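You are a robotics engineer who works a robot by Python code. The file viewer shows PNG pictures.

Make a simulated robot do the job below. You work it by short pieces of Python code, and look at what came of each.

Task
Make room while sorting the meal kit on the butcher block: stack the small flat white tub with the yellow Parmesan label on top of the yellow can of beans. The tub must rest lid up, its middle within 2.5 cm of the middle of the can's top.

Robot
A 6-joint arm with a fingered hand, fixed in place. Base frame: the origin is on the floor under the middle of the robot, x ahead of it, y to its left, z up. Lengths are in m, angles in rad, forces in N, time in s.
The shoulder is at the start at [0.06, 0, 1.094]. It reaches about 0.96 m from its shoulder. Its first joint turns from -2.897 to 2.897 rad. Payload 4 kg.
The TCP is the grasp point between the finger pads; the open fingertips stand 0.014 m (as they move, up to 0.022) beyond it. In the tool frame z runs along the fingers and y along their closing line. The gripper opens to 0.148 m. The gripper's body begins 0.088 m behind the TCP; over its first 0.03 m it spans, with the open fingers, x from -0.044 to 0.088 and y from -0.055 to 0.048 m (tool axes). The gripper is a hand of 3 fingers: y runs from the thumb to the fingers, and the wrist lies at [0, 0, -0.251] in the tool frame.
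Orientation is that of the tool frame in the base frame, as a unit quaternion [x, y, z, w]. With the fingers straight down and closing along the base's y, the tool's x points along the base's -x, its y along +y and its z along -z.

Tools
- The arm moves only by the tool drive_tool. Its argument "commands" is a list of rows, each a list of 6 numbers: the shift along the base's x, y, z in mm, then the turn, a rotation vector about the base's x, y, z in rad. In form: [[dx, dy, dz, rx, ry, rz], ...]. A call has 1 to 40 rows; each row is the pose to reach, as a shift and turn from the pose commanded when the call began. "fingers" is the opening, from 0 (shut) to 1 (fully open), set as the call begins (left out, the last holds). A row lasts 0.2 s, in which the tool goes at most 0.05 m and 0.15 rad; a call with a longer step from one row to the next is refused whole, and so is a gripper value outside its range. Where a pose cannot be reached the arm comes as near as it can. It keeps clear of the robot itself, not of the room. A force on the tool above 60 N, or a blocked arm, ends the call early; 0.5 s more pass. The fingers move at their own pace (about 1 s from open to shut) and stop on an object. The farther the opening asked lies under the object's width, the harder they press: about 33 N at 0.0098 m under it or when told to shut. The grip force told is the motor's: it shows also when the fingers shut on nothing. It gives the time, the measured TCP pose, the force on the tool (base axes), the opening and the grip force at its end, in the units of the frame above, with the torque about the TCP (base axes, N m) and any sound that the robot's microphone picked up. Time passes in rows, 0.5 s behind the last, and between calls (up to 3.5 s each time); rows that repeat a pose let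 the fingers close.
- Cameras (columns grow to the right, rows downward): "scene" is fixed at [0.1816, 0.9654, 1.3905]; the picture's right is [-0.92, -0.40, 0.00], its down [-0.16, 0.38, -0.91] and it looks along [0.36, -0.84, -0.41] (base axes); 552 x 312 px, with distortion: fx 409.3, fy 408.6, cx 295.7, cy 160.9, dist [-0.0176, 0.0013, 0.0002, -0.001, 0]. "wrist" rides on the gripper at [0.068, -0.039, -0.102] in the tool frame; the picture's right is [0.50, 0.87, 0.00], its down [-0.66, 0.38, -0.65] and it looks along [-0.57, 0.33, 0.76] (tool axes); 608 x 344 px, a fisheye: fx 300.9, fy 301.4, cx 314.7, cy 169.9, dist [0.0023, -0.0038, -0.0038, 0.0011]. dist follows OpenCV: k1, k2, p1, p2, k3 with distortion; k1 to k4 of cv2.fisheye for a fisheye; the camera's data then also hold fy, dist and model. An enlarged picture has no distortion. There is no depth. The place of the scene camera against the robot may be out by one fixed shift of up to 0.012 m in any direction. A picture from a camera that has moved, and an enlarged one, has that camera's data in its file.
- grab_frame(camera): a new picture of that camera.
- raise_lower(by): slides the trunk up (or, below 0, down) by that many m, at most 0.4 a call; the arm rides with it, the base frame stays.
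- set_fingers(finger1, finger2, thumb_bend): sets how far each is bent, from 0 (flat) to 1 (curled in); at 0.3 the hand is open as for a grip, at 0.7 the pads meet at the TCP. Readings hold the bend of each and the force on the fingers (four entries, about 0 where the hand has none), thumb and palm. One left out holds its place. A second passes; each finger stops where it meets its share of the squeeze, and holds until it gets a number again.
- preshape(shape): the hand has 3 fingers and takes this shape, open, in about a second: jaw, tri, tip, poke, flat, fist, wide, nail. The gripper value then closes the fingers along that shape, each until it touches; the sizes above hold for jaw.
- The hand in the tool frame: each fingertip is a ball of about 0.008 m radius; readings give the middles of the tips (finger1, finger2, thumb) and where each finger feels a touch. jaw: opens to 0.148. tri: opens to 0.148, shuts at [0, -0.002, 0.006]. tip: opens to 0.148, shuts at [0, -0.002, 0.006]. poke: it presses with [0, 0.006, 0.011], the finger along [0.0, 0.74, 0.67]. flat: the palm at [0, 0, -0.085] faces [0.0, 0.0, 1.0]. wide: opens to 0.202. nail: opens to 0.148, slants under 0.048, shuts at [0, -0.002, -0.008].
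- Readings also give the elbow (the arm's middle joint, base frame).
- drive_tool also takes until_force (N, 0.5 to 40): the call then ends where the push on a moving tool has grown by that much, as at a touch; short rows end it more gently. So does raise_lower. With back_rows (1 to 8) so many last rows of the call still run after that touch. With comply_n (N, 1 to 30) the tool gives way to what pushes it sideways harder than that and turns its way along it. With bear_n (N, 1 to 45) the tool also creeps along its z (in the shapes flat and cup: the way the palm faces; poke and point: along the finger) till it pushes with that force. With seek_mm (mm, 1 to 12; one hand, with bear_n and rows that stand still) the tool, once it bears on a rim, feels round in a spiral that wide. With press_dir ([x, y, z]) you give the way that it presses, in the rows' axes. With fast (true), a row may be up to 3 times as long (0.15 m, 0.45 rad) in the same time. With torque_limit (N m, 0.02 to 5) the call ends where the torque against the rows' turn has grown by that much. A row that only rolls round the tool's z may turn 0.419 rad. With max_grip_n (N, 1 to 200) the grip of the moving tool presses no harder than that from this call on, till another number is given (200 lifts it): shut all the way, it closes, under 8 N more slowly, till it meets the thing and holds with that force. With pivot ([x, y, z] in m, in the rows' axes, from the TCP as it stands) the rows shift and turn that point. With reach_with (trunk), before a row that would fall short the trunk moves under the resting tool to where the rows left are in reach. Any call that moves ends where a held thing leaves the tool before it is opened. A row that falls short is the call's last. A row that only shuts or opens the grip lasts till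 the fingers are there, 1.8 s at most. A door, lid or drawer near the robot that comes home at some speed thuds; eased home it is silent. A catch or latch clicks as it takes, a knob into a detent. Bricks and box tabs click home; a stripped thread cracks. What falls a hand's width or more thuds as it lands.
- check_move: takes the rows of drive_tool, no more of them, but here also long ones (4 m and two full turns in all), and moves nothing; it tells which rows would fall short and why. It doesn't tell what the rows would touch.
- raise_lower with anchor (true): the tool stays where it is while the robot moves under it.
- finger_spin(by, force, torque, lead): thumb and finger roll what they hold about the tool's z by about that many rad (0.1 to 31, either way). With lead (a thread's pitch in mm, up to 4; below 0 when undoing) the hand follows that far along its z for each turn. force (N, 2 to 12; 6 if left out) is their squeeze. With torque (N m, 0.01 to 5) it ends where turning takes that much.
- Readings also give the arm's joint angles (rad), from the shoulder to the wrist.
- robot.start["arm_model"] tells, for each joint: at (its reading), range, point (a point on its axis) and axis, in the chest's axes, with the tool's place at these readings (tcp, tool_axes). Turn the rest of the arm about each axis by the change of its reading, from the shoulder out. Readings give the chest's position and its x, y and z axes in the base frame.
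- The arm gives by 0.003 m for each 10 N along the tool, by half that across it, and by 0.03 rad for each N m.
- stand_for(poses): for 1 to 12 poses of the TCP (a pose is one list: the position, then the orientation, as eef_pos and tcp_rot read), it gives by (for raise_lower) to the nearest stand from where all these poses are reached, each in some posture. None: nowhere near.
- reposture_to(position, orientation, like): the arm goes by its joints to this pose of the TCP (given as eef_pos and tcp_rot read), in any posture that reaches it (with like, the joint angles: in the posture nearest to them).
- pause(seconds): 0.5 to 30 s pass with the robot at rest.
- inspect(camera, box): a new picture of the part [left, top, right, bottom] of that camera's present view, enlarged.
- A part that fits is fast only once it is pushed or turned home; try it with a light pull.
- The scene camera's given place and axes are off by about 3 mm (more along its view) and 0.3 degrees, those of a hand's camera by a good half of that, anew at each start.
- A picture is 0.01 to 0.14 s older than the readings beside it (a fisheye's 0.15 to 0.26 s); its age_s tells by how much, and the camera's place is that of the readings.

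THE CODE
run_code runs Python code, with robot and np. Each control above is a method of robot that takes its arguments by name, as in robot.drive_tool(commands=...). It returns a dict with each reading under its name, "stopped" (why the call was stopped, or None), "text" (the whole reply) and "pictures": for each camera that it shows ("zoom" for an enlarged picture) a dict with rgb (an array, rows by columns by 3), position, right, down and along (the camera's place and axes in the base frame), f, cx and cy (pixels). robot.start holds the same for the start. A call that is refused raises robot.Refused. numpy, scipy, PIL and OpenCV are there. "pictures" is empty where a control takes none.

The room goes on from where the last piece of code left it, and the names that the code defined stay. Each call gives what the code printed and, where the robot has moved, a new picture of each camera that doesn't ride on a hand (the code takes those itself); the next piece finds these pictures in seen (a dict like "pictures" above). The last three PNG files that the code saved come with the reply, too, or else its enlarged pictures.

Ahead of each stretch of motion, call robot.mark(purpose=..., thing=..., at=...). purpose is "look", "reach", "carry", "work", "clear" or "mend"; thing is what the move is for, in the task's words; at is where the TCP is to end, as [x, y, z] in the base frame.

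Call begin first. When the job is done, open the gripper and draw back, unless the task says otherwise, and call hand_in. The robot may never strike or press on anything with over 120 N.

Request:
begin()

```text
The code runs in /workdir/runs/start0.
t: 0.0
eef_pos: [0.4589, 0.0684, 1.1926]
tcp_rot: [0.001, 1.0, -0.001, 0.001]
wrist_force: [-0.1, -0.1, 0.6]
ft_torque: [0.05, 0.01, 0.01]
width: 0.1478
grip_force: 0.1
shape: jaw
bend: [0.3, 0.3, 0.3]
finger forces: [0.0, 0.0, 0.0, 0.0, 0.1, 0.0]
fingertips: [[0.0707, 0.0412, 0.0061], [-0.0703, 0.0411, 0.0059], [0.0003, -0.0813, 0.0053]]
joint angles: [-0.168, 0.141, 0.0, 1.655, -0.478, 1.607, -1.88]
elbow: [0.1504, 0.0157, 1.4765]
trunk travel left (down, up): [-0.525, 0.065]
chest position: [0.0001, 0.0005, 1.0927]
chest axes: [[1.0, -0.0002, -0.0002], [0.0002, 1.0, -0.0005], [0.0002, 0.0005, 1.0]]
at 0 s; pictures: scene
```

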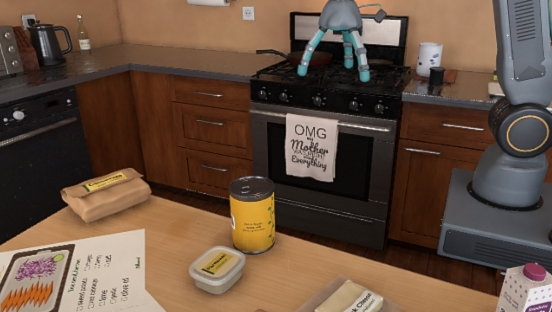

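```python
import numpy as np, cv2
from PIL import Image
s=robot.start
print({k:v for k,v in s.items() if k not in('pictures','text')})
p=s['pictures']['scene']; print({k:v for k,v in p.items() if k!='rgb'})
w=robot.grab_frame(camera='wrist'); pw=w['pictures']['wrist']; print({k:v for k,v in pw.items() if k!='rgb'})
Image.fromarray(pw['rgb']).resize((1216,688),Image.LANCZOS).save('w0.png')
z=robot.inspect(camera='scene',box=[170,165,310,305]); pz=z['pictures']['zoom']; print({k:v for k,v in pz.items() if k!='rgb'},pz['rgb'].shape)
Image.fromarray(pz['rgb']).save('z0.png')
Image.fromarray(p['rgb']).resize((1656,936),Image.LANCZOS).save('s0.png')
```

```text
{'stopped': None, 't': 0.0, 'eef_pos': [0.4589, 0.0684, 1.1926], 'tcp_rot': [0.001, 1.0, -0.001, 0.001], 'wrist_force': [-0.1, -0.1, 0.6], 'ft_torque': [0.05, 0.01, 0.01], 'width': 0.1478, 'grip_force': 0.1, 'shape': 'jaw', 'bend': [0.3, 0.3, 0.3], 'finger forces': [0.0, 0.0, 0.0, 0.0, 0.1, 0.0], 'fingertips': [[0.0707, 0.0412, 0.0061], [-0.0703, 0.0411, 0.0059], [0.0003, -0.0813, 0.0053]], 'joint angles': [-0.168, 0.141, 0.0, 1.655, -0.478, 1.607, -1.88], 'elbow': [0.1504, 0.0157, 1.4765], 'trunk travel left (down, up)': [-0.525, 0.065], 'chest position': [0.0001, 0.0005, 1.0927], 'chest axes': [[1.0, -0.0002, -0.0002], [0.0002, 1.0, -0.0005], [0.0002, 0.0005, 1.0]], 'arm_model': {'at': [-0.1679, 0.14067, 0.0, 1.65422, -0.47787, 1.60727, -1.88042], 'range': [[-2.86234, 2.86234], [-1.46608, 2.05949], [0.0, 0.0], [0.03491, 2.56563], [-2.86234, 2.86234], [-2.86234, 2.86234], [-3.00197, 3.00197]], 'point': [[0.0599, -0.0005, -0.1655], [0.0598, -0.0006, 0.0005], [0.0761, 0.0021, 0.117], [0.1507, 0.0147, 0.3835], [0.2549, 0.0323, 0.398], [0.4587, 0.0669, 0.3509], [0.4588, 0.067, 0.2809]], 'axis': [[0.0002, 0.0005, -1.0], [-0.1671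, 0.9859, 0.0005], [0.0, 0.0, 0.0], [-0.1671, 0.9859, 0.0005], [0.9613, 0.1631, -0.2221], [0.2651, 0.8251, -0.499], [0.0005, 0.0013, -1.0]], 'slides': [False, False, False, False, False, False, False], 'tcp': [0.4589, 0.0672, 0.1003], 'tool_axes': [[-1.0, 0.0011, -0.0005], [0.0011, 1.0, 0.0013], [0.0005, 0.0013, -1.0]]}}
{'position': array([0.1816, 0.9654, 1.3905]), 'right': array([-0.9187, -0.3951,  0.    ]), 'down': array([-0.1626,  0.3781, -0.9114]), 'along': array([ 0.36  , -0.8372, -0.4116]), 'f': 409.3, 'cx': 295.7, 'cy': 160.9, 'fy': 408.6, 'dist': array([-0.0176,  0.0013,  0.0002, -0.001 ,  0.    ]), 'model': 'radial', 'age_s': 0.107}
{'position': array([0.3921, 0.0307, 1.296 ]), 'right': array([-4.983e-01,  8.670e-01, -7.000e-04]), 'down': array([0.656 , 0.3775, 0.6536]), 'along': array([ 0.5669,  0.3253, -0.7569]), 'f': 300.9, 'cx': 314.7, 'cy': 169.9, 'fy': 301.4, 'dist': array([ 0.0023, -0.0038, -0.0038,  0.0011]), 'model': 'fisheye', 'age_s': 0.22}
{'position': array([0.1816, 0.9654, 1.3905]), 'right': array([-0.9187, -0.3951,  0.    ]), 'down': array([-0.1626,  0.3781, -0.9114]), 'along': array([ 0.36  , -0.8372, -0.4116]), 'f': 914.9, 'cx': 400.7, 'cy': -9.2, 'age_s': 0.107} (315, 552, 3)
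at 0 s; pictures: w0.png, z0.png, s0.png
```

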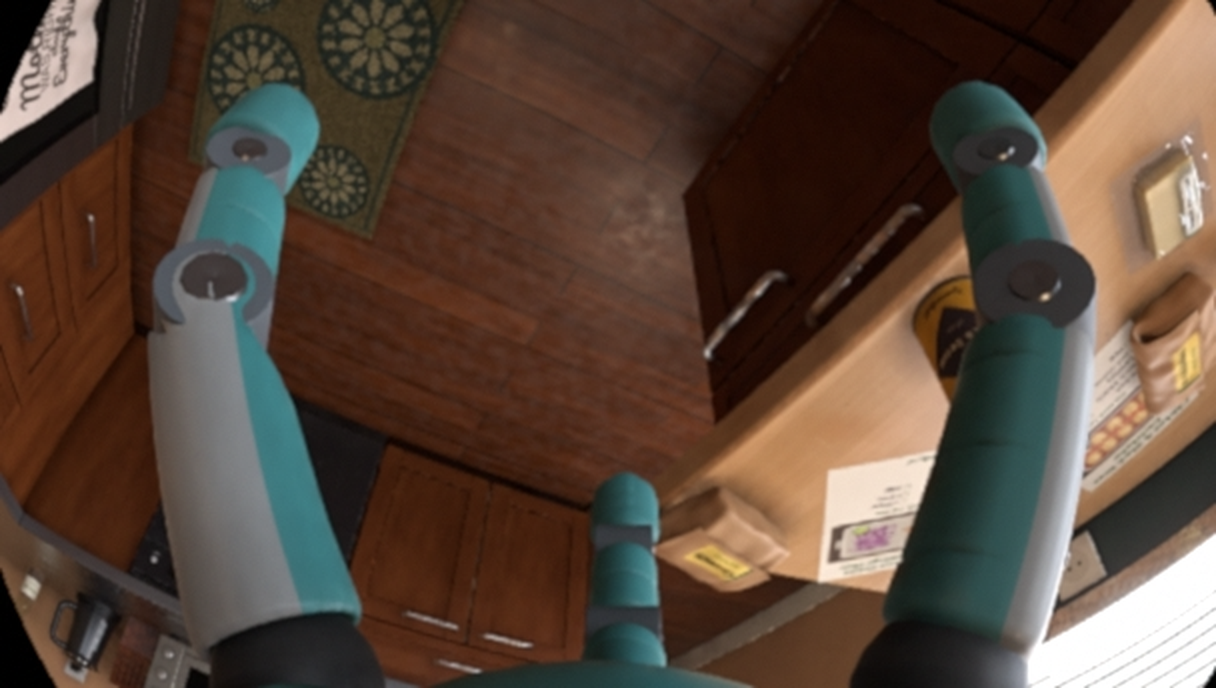

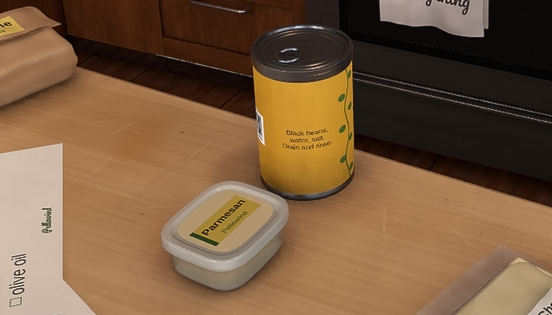

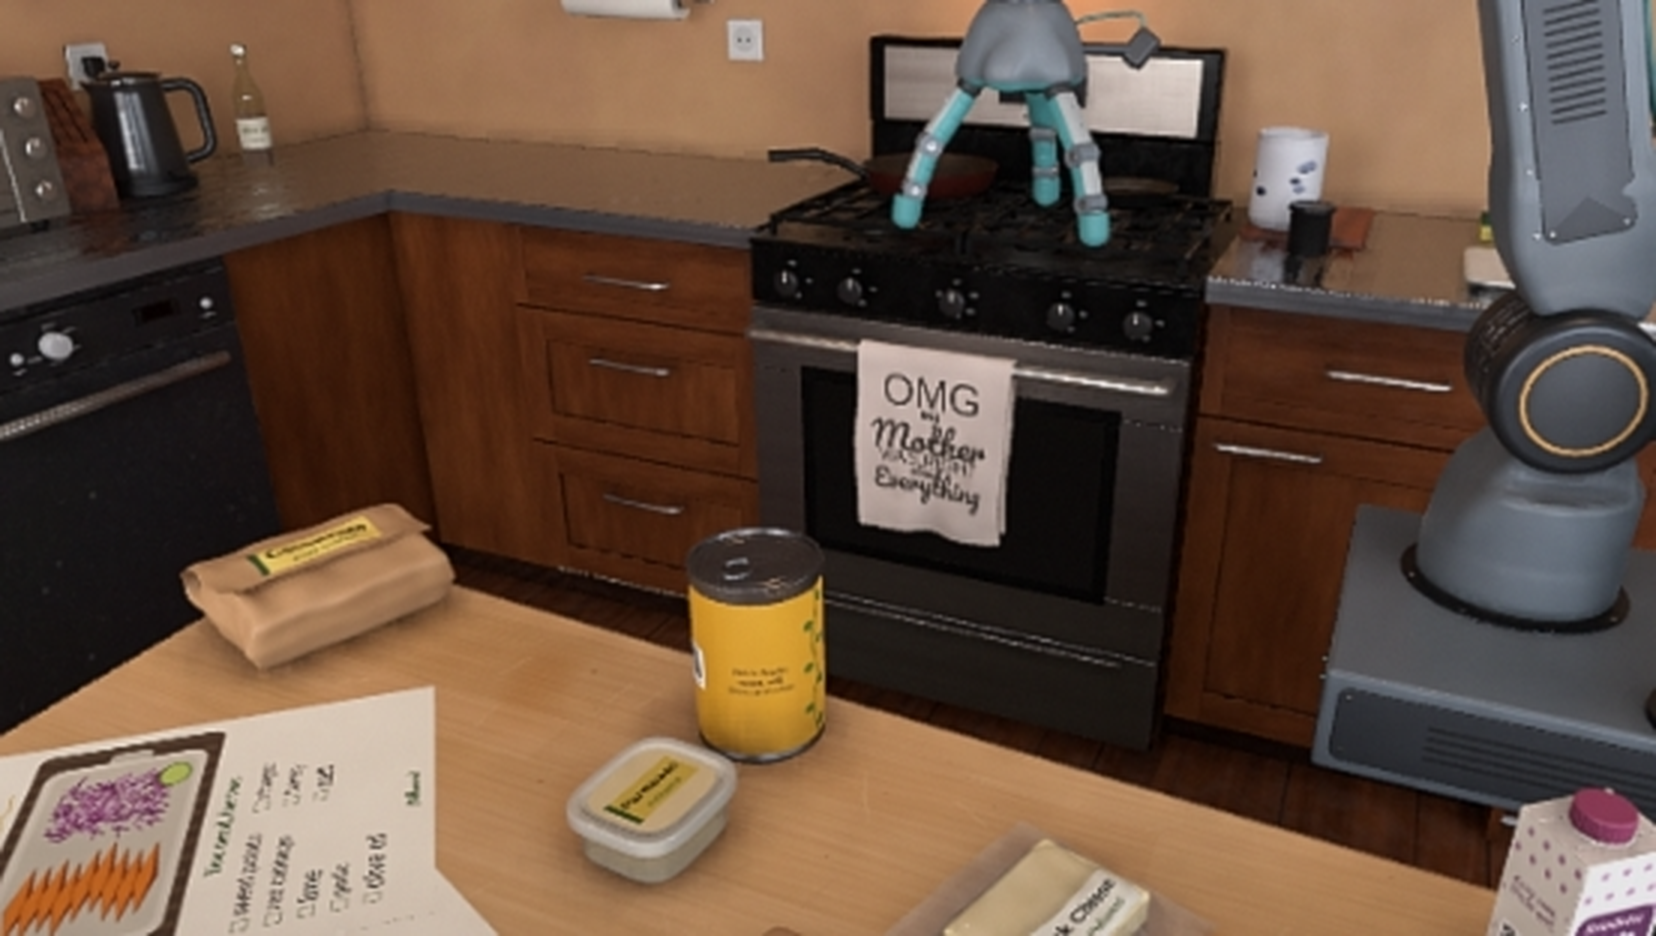

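```python
def ray(p,u,v):
    if p.get('model')=='fisheye':
        K=np.array([[p['f'],0,p['cx']],[0,p['fy'],p['cy']],[0,0,1]])
        x=(u-p['cx'])/p['f']; y=(v-p['cy'])/p['fy']; r=np.hypot(x,y); k=p['dist']; th=r
        for i in range(20): th=r/(1+k[0]*th**2+k[1]*th**4+k[2]*th**6+k[3]*th**8)
        d=np.array([np.sin(th)*x/r,np.sin(th)*y/r,np.cos(th)])
    elif p.get('model')=='radial':
        K=np.array([[p['f'],0,p['cx']],[0,p['fy'],p['cy']],[0,0,1]])
        a=cv2.undistortPoints(np.array([[[u,v]]],float),K,np.array(p['dist']))[0,0]; d=np.array([a[0],a[1],1])
    else:
        d=np.array([(u-p['cx'])/p['f'],(v-p['cy'])/p.get('fy',p['f']),1])
    d=d[0]*np.array(p['right'])+d[1]*np.array(p['down'])+d[2]*np.array(p['along'])
    return np.array(p['position']),d/np.linalg.norm(d)
def proj(p,P):
    P=np.atleast_2d(P)-np.array(p['position'])
    c=np.stack([P@p['right'],P@p['down'],P@p['along']],1)
    if p.get('model')=='fisheye':
        r=np.hypot(c[:,0],c[:,1]); th=np.arctan2(r,c[:,2]); k=p['dist']; t=th*(1+k[0]*th**2+k[1]*th**4+k[2]*th**6+k[3]*th**8)
        return np.stack([p['cx']+p['f']*t*c[:,0]/r,p['cy']+p['fy']*t*c[:,1]/r],1)
    if p.get('model')=='radial':
        K=np.array([[p['f'],0,p['cx']],[0,p['fy'],p['cy']],[0,0,1]])
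        return cv2.projectPoints(c,np.zeros(3),np.zeros(3),K,np.array(p['dist']))[0][:,0]
    return np.stack([p['cx']+p['f']*c[:,0]/c[:,2],p['cy']+p.get('fy',p['f'])*c[:,1]/c[:,2]],1)
def onz(p,u,v,z):
    o,d=ray(p,u,v); return o+d*(z-o[2])/d[2]
def tri(*rs):
    A=np.zeros((3,3));b=np.zeros(3)
    for o,d in rs:
        M=np.eye(3)-np.outer(d,d);A+=M;b+=M@o
    P=np.linalg.solve(A,b)
    return P,[np.linalg.norm(np.cross(P-o,d)) for o,d in rs]
def zoom(cam,box,name,sc=2):
    z=robot.inspect(camera=cam,box=box)['pictures']['zoom']
    im=Image.fromarray(z['rgb']); im.resize((im.width*sc,im.height*sc),Image.LANCZOS).save(name)
    print(name,im.size,{k:v for k,v in z.items() if k!='rgb'})
    return z
S0=p;W0=pw
za=zoom('scene',[178,228,262,302],'za.png')
zb=zoom('scene',[205,168,300,262],'zb.png')
zc=zoom('wrist',[320,130,520,310],'zc.png')
```

```text
za.png (552, 315) {'position': array([0.1816, 0.9654, 1.3905]), 'right': array([-0.9187, -0.3951,  0.    ]), 'down': array([-0.1626,  0.3781, -0.9114]), 'along': array([ 0.36  , -0.8372, -0.4116]), 'f': 1728.2, 'cx': 596.1, 'cy': -284.1, 'age_s': 0.107}
zb.png (552, 315) {'position': array([0.1816, 0.9654, 1.3905]), 'right': array([-0.9187, -0.3951,  0.    ]), 'down': array([-0.1626,  0.3781, -0.9114]), 'along': array([ 0.36  , -0.8372, -0.4116]), 'f': 1366.0, 'cx': 420.1, 'cy': -23.9, 'age_s': 0.107}
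zc.png (608, 608) {'position': array([0.3921, 0.0307, 1.296 ]), 'right': array([-4.983e-01,  8.670e-01, -7.000e-04]), 'down': array([0.656 , 0.3775, 0.6536]), 'along': array([ 0.5669,  0.3253, -0.7569]), 'f': 691.5, 'cx': -12.5, 'cy': 147.5, 'age_s': 0.22}
at 0 s; pictures: za.png, zb.png, zc.png
```

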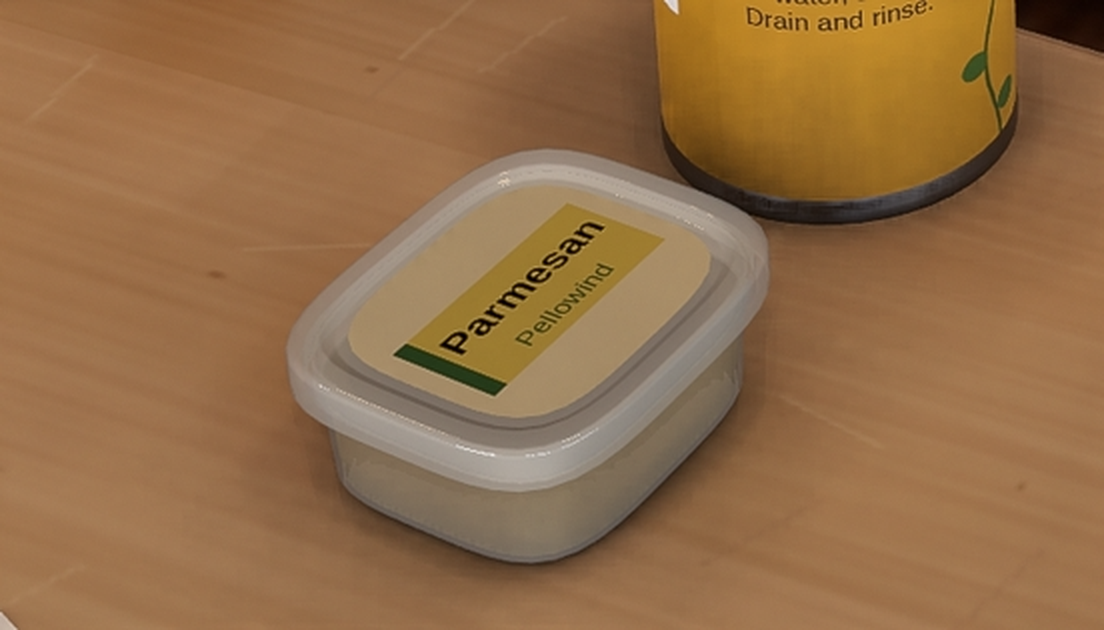

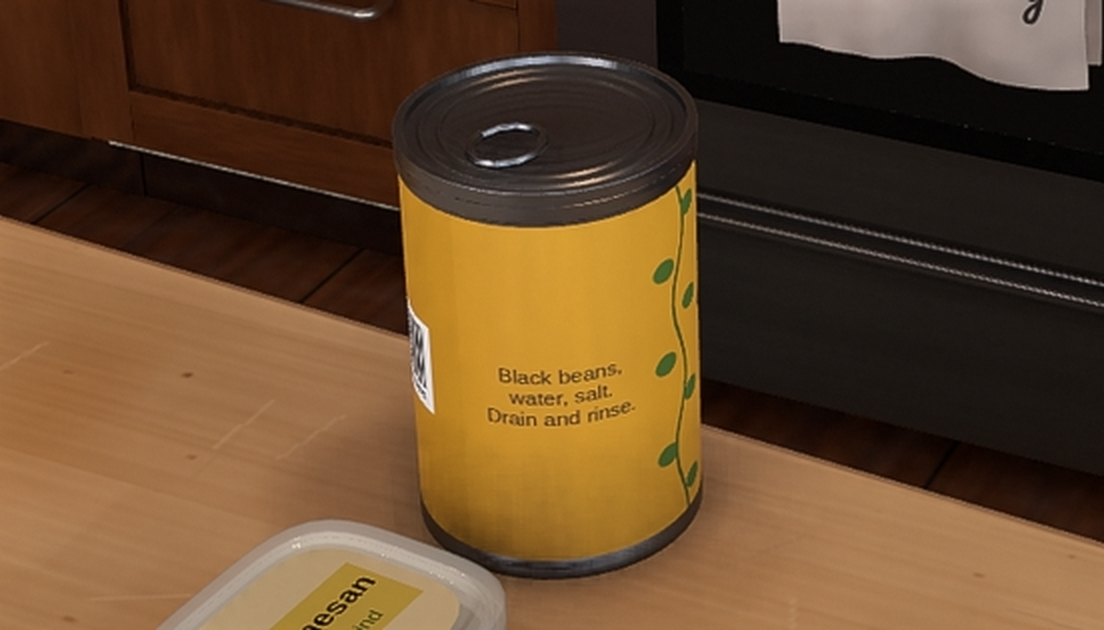

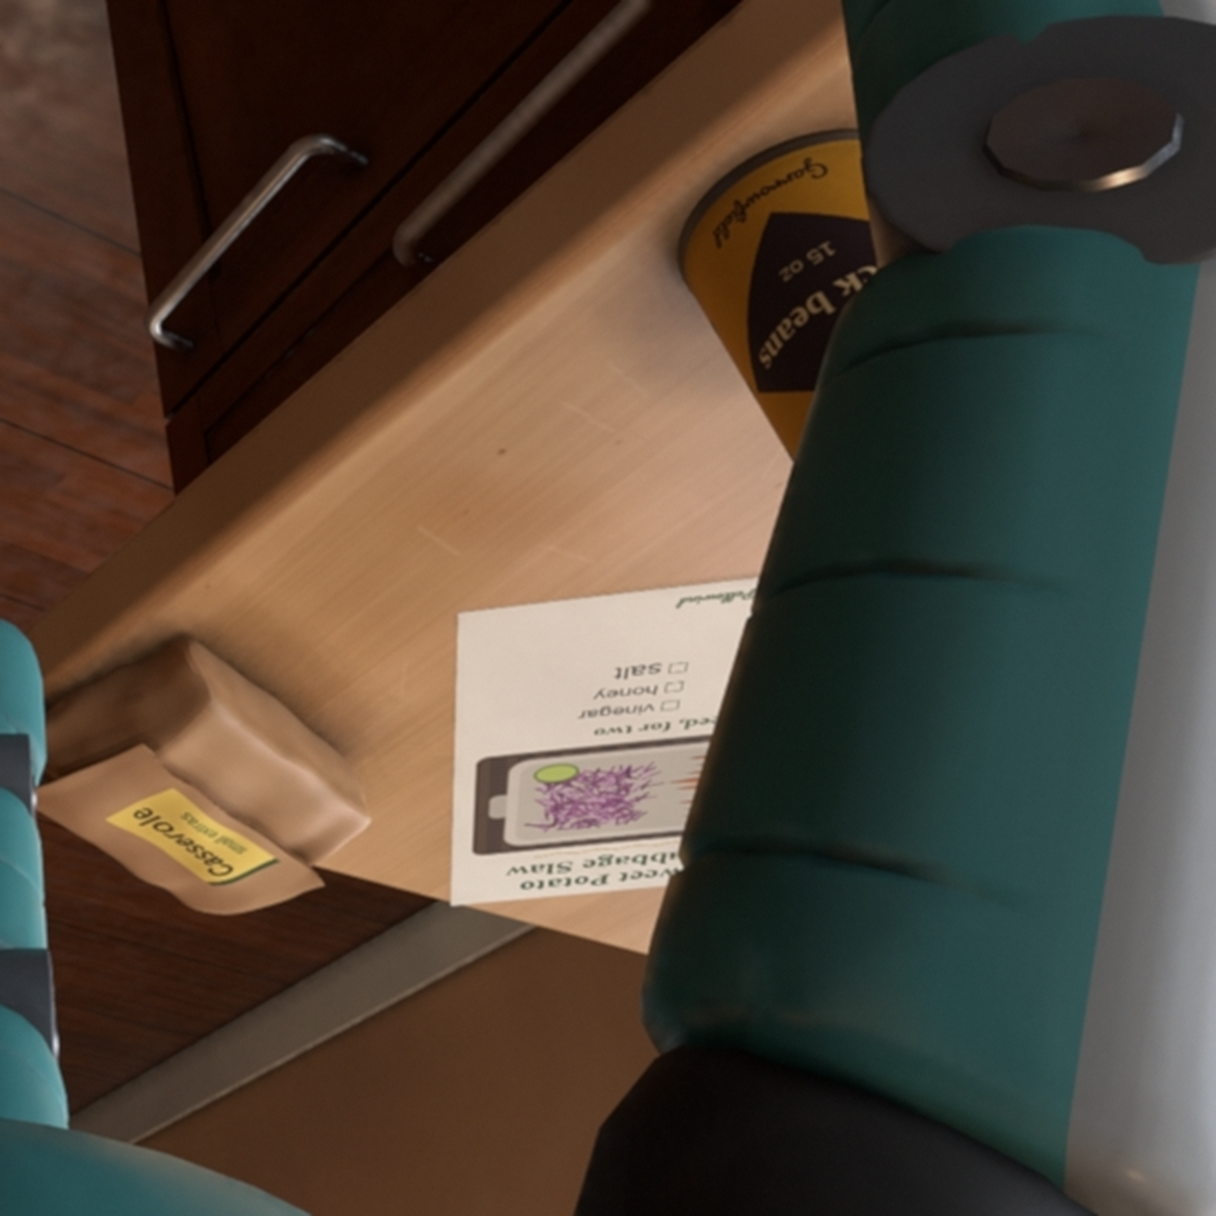

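```python
def h(x): return x/2-0.25
print(tri(ray(S0,434.5/3-.33,686/3-.33),ray(zc,h(458),h(613))))
print(tri(ray(zb,h(187),h(375)),ray(zc,h(502),h(452))))
print(tri(ray(zb,h(191),h(457)),ray(zc,h(618),h(441))))
print(tri(ray(zb,h(68),h(372)),ray(zc,h(467),h(511))))
# check scene camera with the fingertips
from scipy.spatial.transform import Rotation as Rot
R=Rot.from_quat(s['tcp_rot']); T=np.array(s['eef_pos'])+R.apply(s['fingertips'])
print(proj(S0,T)*3+1)
for zt in (0.89,0.90,0.91,0.92):
    print(zt,'can front bottom',onz(zb,h(565),h(579),zt),'tub',onz(za,h(530),h(565),zt))
```

```text
(array([0.72059438, 0.45917661, 0.93506034]), [np.float64(0.003956691059315838), np.float64(0.0039566910593156306)])
(array([0.63494051, 0.40269   , 0.93437774]), [np.float64(0.003289451971615852), np.float64(0.003289451971615804)])
(array([0.60870797, 0.43717907, 0.93399059]), [np.float64(0.003461596553481113), np.float64(0.0034615965534811792)])
(array([0.66832004, 0.41584933, 0.93426175]), [np.float64(0.003724863514383476), np.float64(0.0037248635143834886)])
[[1095.67641908  244.48440469]
 [ 912.95963108  226.37010309]
 [1049.70549495  203.03265693]]
0.89 can front bottom [0.51667447 0.39221601 0.89      ] tub [0.52184856 0.51615403 0.89      ]
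0.9 can front bottom [0.50997967 0.40366824 0.9       ] tub [0.51505039 0.52512997 0.9       ]
0.91 can front bottom [0.50328488 0.41512047 0.91      ] tub [0.50825222 0.53410592 0.91      ]
0.92 can front bottom [0.49659009 0.4265727  0.92      ] tub [0.50145404 0.54308186 0.92      ]
at 0 s; pictures: none, as the robot has not moved
```

```python
zf=robot.inspect(camera='scene',box=[285,20,385,90])['pictures']['zoom']
def draw(z,pts,name,sc=2,r=None):
    im=np.array(Image.fromarray(z['rgb']).resize((z['rgb'].shape[1]*sc,z['rgb'].shape[0]*sc),Image.LANCZOS))
    for P in pts:
        q=(proj(z,P)+.5)*sc-.5
        for a in q: cv2.circle(im,(int(round(a[0])),int(round(a[1]))),2,(255,0,0),-1)
    Image.fromarray(im).save(name)
draw(zf,[T],'zf.png'); print({k:v for k,v in zf.items() if k!='rgb'}); print(proj(zf,T)*2+.5, T)
draw(W0,[T],'wf.png')
```

```text
{'position': array([0.1816, 0.9654, 1.3905]), 'right': array([-0.9187, -0.3951,  0.    ]), 'down': array([-0.1626,  0.3781, -0.9114]), 'along': array([ 0.36  , -0.8372, -0.4116]), 'f': 1824.1, 'cx': 99.9, 'cy': 631.3, 'age_s': 0.107}
[[818.25374709 549.96990716]
 [274.38991713 496.51282196]
 [681.46036235 426.40989602]] [[ 0.38829495  0.10972888  1.18627617]
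 [ 0.52929379  0.10934756  1.18675865]
 [ 0.45844783 -0.01290969  1.18746186]]
at 0 s; pictures: zf.png, wf.png
```

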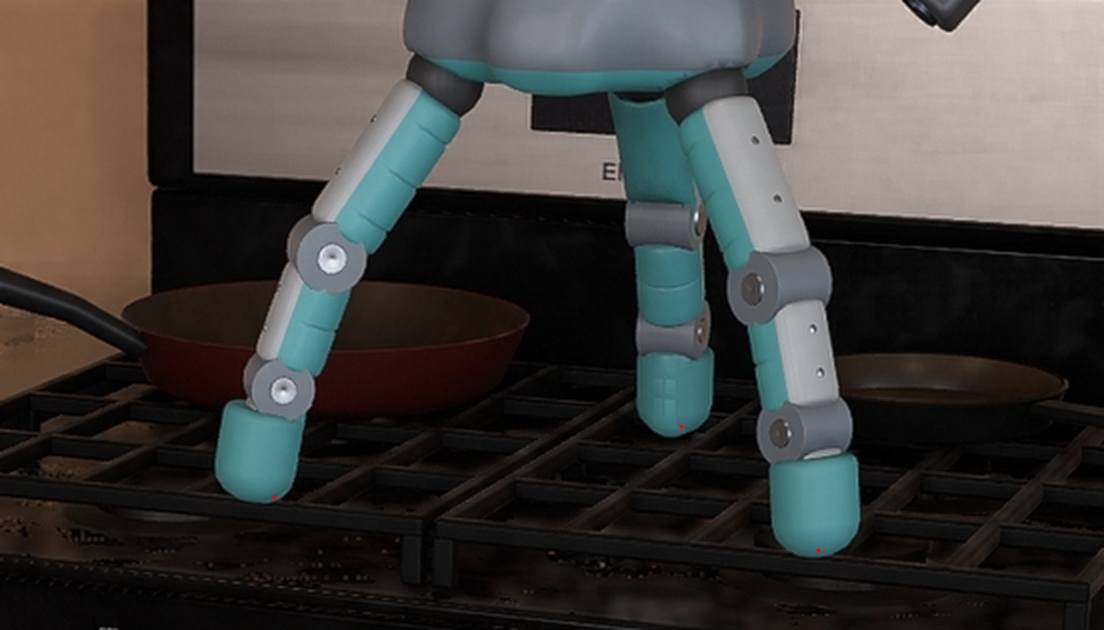

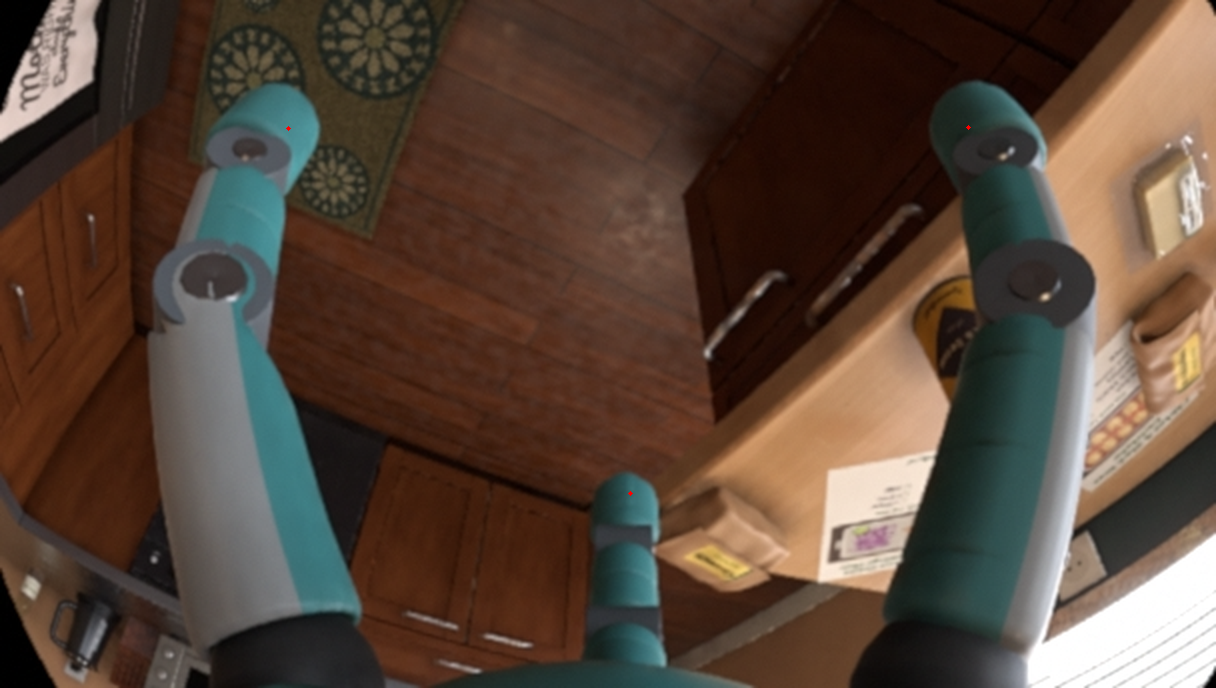

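```python
from scipy.optimize import least_squares
o1,d1=ray(zb,h(187),h(375));o2,d2=ray(zc,h(502),h(452));P,_=tri((o1,d1),(o2,d2))
f1=o1+d1*((P-o1)@d1);f2=o2+d2*((P-o2)@d2);print('wrist-scene',f2-f1)
zt=0.934
def fitc(pts):
    pts=np.array(pts)[:,:2]
    r=least_squares(lambda x:np.hypot(*(pts-x[:2]).T)-x[2],[*pts.mean(0),.03]);return r.x,np.abs(r.fun).max()
bot=[(422,520),(440,548),(500,572),(565,579),(630,568),(680,540),(702,505)]
print('can bottom',fitc([onz(zb,h(u),h(v),zt) for u,v in bot]))
top=[(392,128),(410,92),(470,62),(550,51),(630,60),(685,88),(698,118),(670,160),(600,186),(520,191),(440,176),(402,152)]
for z in (1.03,1.04,1.045,1.05): print(z,fitc([onz(zb,h(u),h(v),z) for u,v in top]))
lab=[(568,203),(665,239),(495,396),(393,355)]
rim=[(287,350),(300,318),(400,235),(500,160),(550,149),(600,158),(740,210),(768,240),(760,272),(680,355),(590,445),(530,462),(470,450),(320,395)]
for z in (0.96,0.965,0.97):
    L=np.array([onz(za,h(u),h(v),z) for u,v in lab]); print(z,'label c',L.mean(0),'ang',np.degrees(np.arctan2(*(L[0]+L[1]-L[2]-L[3])[[1,0]])))
    Q=np.array([onz(za,h(u),h(v),z) for u,v in rim]); print(cv2.minAreaRect((Q[:,:2]*1000).astype(np.float32)))
print([onz(za,h(u),h(v),zt).round(4) for u,v in [(340,485),(400,520),(470,551),(530,564),(590,545),(660,485),(735,405),(742,385)]])
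for n,(u,v) in dict(cheese=(1045,840),cheesebag=(1025,825),cheesebag2=(890,930),paper=(434,686),paper2=(436,870),paper3=(495,935),milk=(1500,930)).items(): print(n,onz(S0,u/3,v/3,zt))
```

```text
wrist-scene [-0.0050625  -0.0007688  -0.00413062]
can bottom (array([0.50674601, 0.40736973, 0.04050166]), np.float64(0.0009673565399735753))
1.03 (array([0.52867567, 0.36929178, 0.04299046]), np.float64(0.0011403539618447395))
1.04 (array([0.51904805, 0.38582737, 0.04179793]), np.float64(0.001108721399187787))
1.045 (array([0.51423424, 0.39409517, 0.04120167]), np.float64(0.001092905117897093))
1.05 (array([0.50942043, 0.40236297, 0.04060541]), np.float64(0.0010770888364784806))
0.96 label c [0.51484669 0.51600767 0.96      ] ang -95.10176742994636
((514.8005981445312, 515.768798828125), (84.14677429199219, 71.43624114990234), 85.80567932128906)
0.965 label c [0.51097623 0.52122709 0.965     ] ang -95.10176742994656
((510.93060302734375, 520.9909057617188), (83.1694564819336, 70.6065444946289), 85.8056640625)
0.97 label c [0.50710577 0.52644651 0.97      ] ang -95.10176742994645
((507.06060791015625, 526.2130737304688), (82.19213104248047, 69.77686309814453), 85.8056640625)
[array([0.5374, 0.5517, 0.934 ]), array([0.5212, 0.5552, 0.934 ]), array([0.5043, 0.5569, 0.934 ]), array([0.4921, 0.5554, 0.934 ]), array([0.4845, 0.5467, 0.934 ]), array([0.481 , 0.5275, 0.934 ]), array([0.4794, 0.5018, 0.934 ]), array([0.4812, 0.4961, 0.934 ])]
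cheese [0.31230735 0.44155774 0.934     ]
cheesebag [0.32617197 0.43396874 0.934     ]
cheesebag2 [0.36437858 0.53645013 0.934     ]
paper [0.72687628 0.4559473  0.934     ]
paper2 [0.60316578 0.59271595 0.934     ]
paper3 [0.54360417 0.61753538 0.934     ]
milk [0.08245229 0.41690624 0.934     ]
at 0 s; pictures: none, as the robot has not moved
```

```python
cmdP=np.array(s['eef_pos']); cmdR=Rot.from_quat(s['tcp_rot'])
def Rdown(deg):
    a=np.radians(deg); x=np.array([np.cos(a),np.sin(a),0]); z=np.array([0,0,-1.]); return Rot.from_matrix(np.stack([x,np.cross(z,x),z],1))
def ease(n):
    t=np.arange(1,n+1)/n; return 0.5-0.5*np.cos(np.pi*t)
def bez(C,t):
    C=[np.array(c,float) for c in C]
    while len(C)>1: C=[(1-t)*a+t*b for a,b in zip(C[:-1],C[1:])]
    return C[0]
def mkrows(ctrl,Rt,n):
    rv=(Rt*cmdR.inv()).as_rotvec()
    tt=np.linspace(0,1,400); pts=np.array([bez([cmdP]+list(ctrl),t) for t in tt]); L=np.r_[0,np.cumsum(np.linalg.norm(np.diff(pts,axis=0),axis=1))]
    rows=[]
    for e in ease(n):
        t=np.interp(e*L[-1],L,tt); rows.append([*((bez([cmdP]+list(ctrl),t)-cmdP)*1000),*(rv*e)])
    a=np.diff(np.vstack([np.zeros(6),rows]),axis=0)
    print('max step',np.linalg.norm(a[:,:3],axis=1).max(),np.linalg.norm(a[:,3:],axis=1).max())
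    return [[round(float(v),4) for v in r] for r in rows]
def show(r): print({k:r[k] for k in r if k not in('pictures','text','chest axes')})
Rg=Rdown(85.3)
H=np.array([0.514,0.521,1.085])
rows=mkrows([[0.49,0.33,1.20],[0.514,0.521,1.19],H],Rg,19)
print(np.round(np.array(rows)[:,:3]/1000+cmdP,3))
print(robot.check_move(commands=rows)['text'])
G=[[*((np.array([0.514,0.521,0.958])-cmdP)*1000),*rows[-1][3:]],[*((np.array([0.51,0.405,1.09])-cmdP)*1000),*rows[-1][3:]]]
print(robot.check_move(commands=[[float(v) for v in r] for r in rows+G])['text'])
```

```text
max step 41.5393135861893 0.13632434926510495
[[0.459 0.072 1.193]
 [0.461 0.082 1.193]
 [0.462 0.098 1.193]
 [0.465 0.121 1.194]
 [0.469 0.149 1.194]
 [0.472 0.182 1.194]
 [0.477 0.218 1.194]
 [0.482 0.257 1.193]
 [0.486 0.297 1.192]
 [0.491 0.339 1.188]
 [0.496 0.379 1.183]
 [0.501 0.417 1.176]
 [0.505 0.452 1.165]
 [0.509 0.481 1.151]
 [0.512 0.503 1.133]
 [0.513 0.515 1.114]
 [0.514 0.52  1.099]
 [0.514 0.521 1.088]
 [0.514 0.521 1.085]]
would fall short: row 13, 14, 15, 16, 17, 18, 19 (row 13: the arm is stretched; short by 0.004 m and 0.017 rad; no clear posture reaches the last pose from here; it does with the tool turned by [0.524, -0.035, 0.0] rad about the base axes; with reach_with the robot looks for a place from which the rows are in reach)
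fingertips at the last pose, as now bent (base frame): [[0.561, 0.588, 1.08], [0.549, 0.446, 1.08], [0.432, 0.527, 1.08]]
would fall short: row 13, 14, 15, 16, 17, 18, 19, 20 (row 13: the arm is stretched; short by 0.004 m and 0.017 rad; another posture of the arm reaches the last pose; with reach_with the robot looks for a place from which the rows are in reach)
fingertips at the last pose, as now bent (base frame): [[0.557, 0.472, 1.085], [0.545, 0.33, 1.085], [0.428, 0.411, 1.085]]
at 0 s; pictures: scene
```

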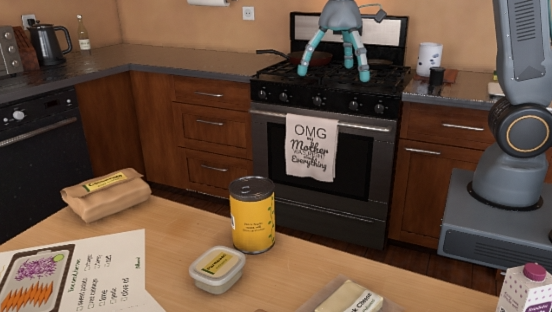

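```python
def lean(Rb,deg,P):
    rad=np.array([P[0]-0.06,P[1],0]);rad/=np.linalg.norm(rad)
    ax=np.cross([0,0,-1.],rad); return Rot.from_rotvec(ax*np.radians(deg))*Rb
Gp=np.array([0.514,0.521,0.958])
for poses in ([[*Gp,*Rg.as_quat()]],[[*Gp,*Rg.as_quat()],[0.514,0.521,1.0,*Rg.as_quat()],[0.51,0.405,1.1,*Rg.as_quat()]]):
    print(robot.stand_for(poses=[[float(v) for v in q] for q in poses])['text'])
for tr in (0,0.06):
  for dg in (0,3,6,9):
    out=[]
    for z in (0.958,1.0,1.03,1.06,1.09,1.12):
        P=np.array([0.514,0.521,z-tr]); R_=lean(Rg,dg,P)
        t=robot.check_move(commands=[[float(v) for v in [*((P-cmdP)*1000),*(R_*cmdR.inv()).as_rotvec()]]])['text']
        out.append('X' if 'would fall short' in t else 'ok')
    print(tr,dg,out)
print(t)
```

```text
by: None
by: None
0 0 ['ok', 'ok', 'X', 'X', 'X', 'X']
0 3 ['ok', 'ok', 'ok', 'ok', 'X', 'X']
0 6 ['ok', 'ok', 'ok', 'ok', 'ok', 'X']
0 9 ['ok', 'ok', 'ok', 'ok', 'ok', 'ok']
0.06 0 ['ok', 'ok', 'ok', 'ok', 'X', 'X']
0.06 3 ['ok', 'ok', 'ok', 'ok', 'ok', 'ok']
0.06 6 ['ok', 'ok', 'ok', 'ok', 'ok', 'ok']
0.06 9 ['ok', 'ok', 'ok', 'ok', 'ok', 'ok']
every row is in reach
fingertips at the last pose, as now bent (base frame): [[0.561, 0.588, 1.068], [0.55, 0.447, 1.05], [0.433, 0.528, 1.047]]
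at 0 s; pictures: scene
```

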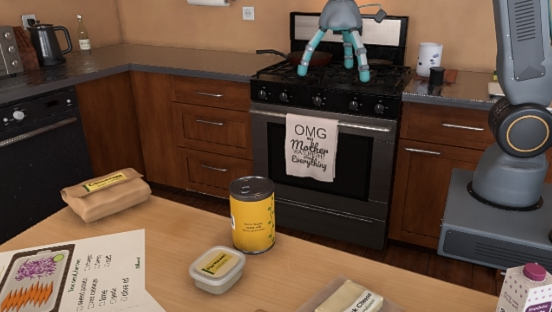

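```python
H=np.array([0.512,0.520,1.075]); Rh=lean(Rg,8,H)
rows=mkrows([[0.47,0.33,1.17],[0.505,0.515,1.17],H],Rh,19)
c=robot.check_move(commands=rows)['text'];print(c)
print(np.round(np.array(rows)[9:,:3]/1000+cmdP,3))
if 'every row is in reach' in c:
    robot.mark(purpose='reach',thing='small flat white tub with the yellow Parmesan label',at=H.tolist())
    r=robot.drive_tool(commands=rows,fingers=0.8); show(r); cmdP=H.copy();cmdR=Rh
    W1=robot.grab_frame(camera='wrist')['pictures']['wrist']; r1=r
    Image.fromarray(W1['rgb']).resize((1216,688),Image.LANCZOS).save('w1.png')
```

```text
max step 40.86139172218361 0.1367125878322848
every row is in reach
fingertips at the last pose, as now bent (base frame): [[0.559, 0.587, 1.082], [0.548, 0.446, 1.066], [0.431, 0.527, 1.063]]
[[0.48  0.334 1.169]
 [0.485 0.374 1.164]
 [0.49  0.412 1.157]
 [0.495 0.446 1.147]
 [0.501 0.475 1.135]
 [0.505 0.498 1.12 ]
 [0.509 0.512 1.103]
 [0.511 0.518 1.088]
 [0.512 0.52  1.078]
 [0.512 0.52  1.075]]
{'stopped': None, 't': 5.0, 'eef_pos': [0.512, 0.5196, 1.0742], 'tcp_rot': [0.731, 0.678, 0.071, -0.008], 'wrist_force': [-0.5, -0.2, -0.5], 'ft_torque': [-0.01, 0.03, -0.06], 'width': 0.1155, 'grip_force': 0.0, 'shape': 'jaw', 'bend': [0.38, 0.38, 0.4], 'finger forces': [0.0, 0.0, 0.1, 0.0, 0.1, 0.0], 'fingertips': [[0.0579, 0.0329, 0.0058], [-0.058, 0.0327, 0.0061], [-0.0004, -0.0677, 0.0053]], 'joint angles': [-0.852, 0.944, 0.0, 0.648, -0.51, 1.684, 0.417], 'elbow': [0.282, 0.2575, 1.2943], "joints allow a turn about the tool's z of": [2.443, -3.316], 'trunk travel left (down, up)': [-0.525, 0.065], 'chest position': [0.0004, 0.0016, 1.0942]}
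at 5 s; pictures: scene, w1.png
```

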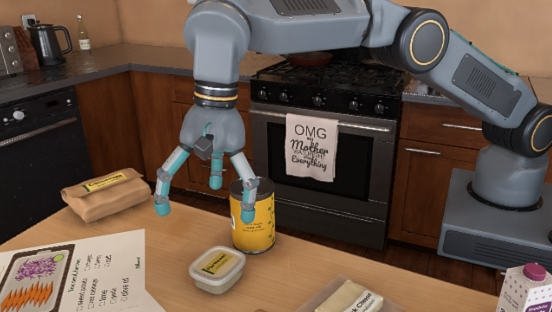

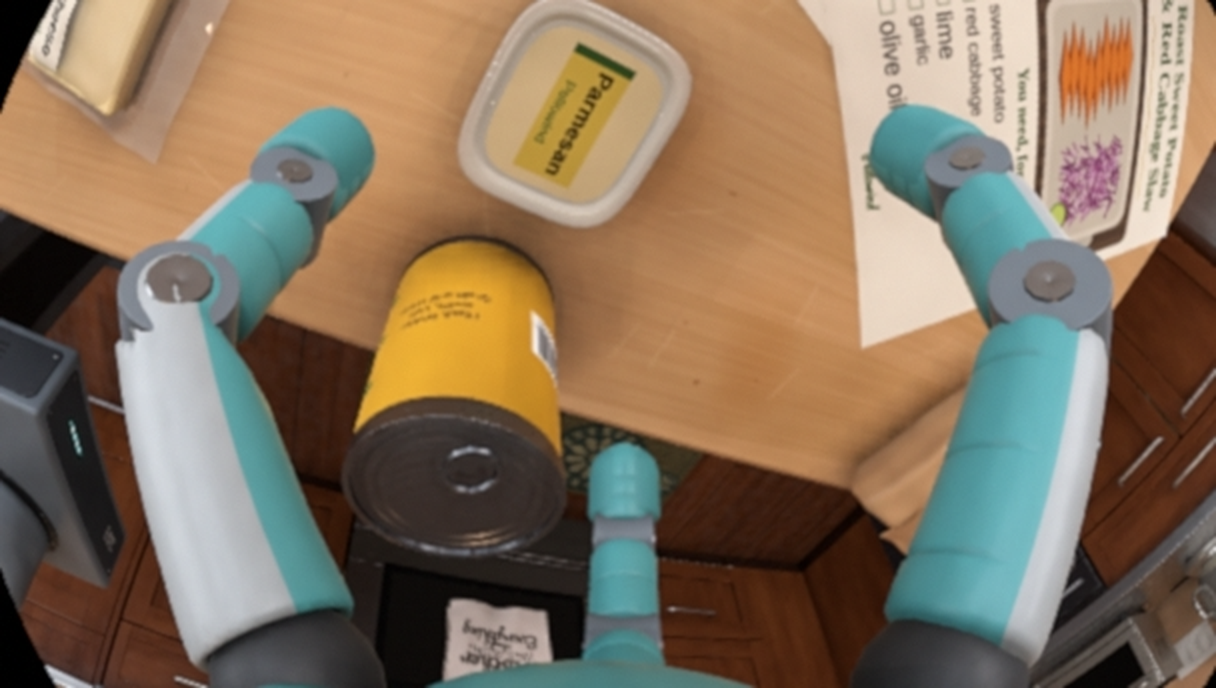

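```python
wa=zoom('wrist',[220,0,356,125],'wa.png')
wb=zoom('wrist',[150,110,310,290],'wb.png')
wc=zoom('wrist',[320,70,460,210],'wc.png')
```

```text
wa.png (608, 608) {'position': array([0.4696, 0.5798, 1.1799]), 'right': array([0.8955, 0.4254, 0.1305]), 'down': array([ 0.268 , -0.7499,  0.6048]), 'along': array([ 0.3551, -0.5066, -0.7855]), 'f': 1164.1, 'cx': 427.3, 'cy': 774.3, 'age_s': 0.234}
wb.png (608, 608) {'position': array([0.4696, 0.5798, 1.1799]), 'right': array([0.8955, 0.4254, 0.1305]), 'down': array([ 0.268 , -0.7499,  0.6048]), 'along': array([ 0.3551, -0.5066, -0.7855]), 'f': 871.2, 'cx': 593.6, 'cy': 195.6, 'age_s': 0.234}
wc.png (608, 608) {'position': array([0.4696, 0.5798, 1.1799]), 'right': array([0.8955, 0.4254, 0.1305]), 'down': array([ 0.268 , -0.7499,  0.6048]), 'along': array([ 0.3551, -0.5066, -0.7855]), 'f': 1149.4, 'cx': -20.7, 'cy': 436.1, 'age_s': 0.234}
at 5 s; pictures: wa.png, wb.png, wc.png
```

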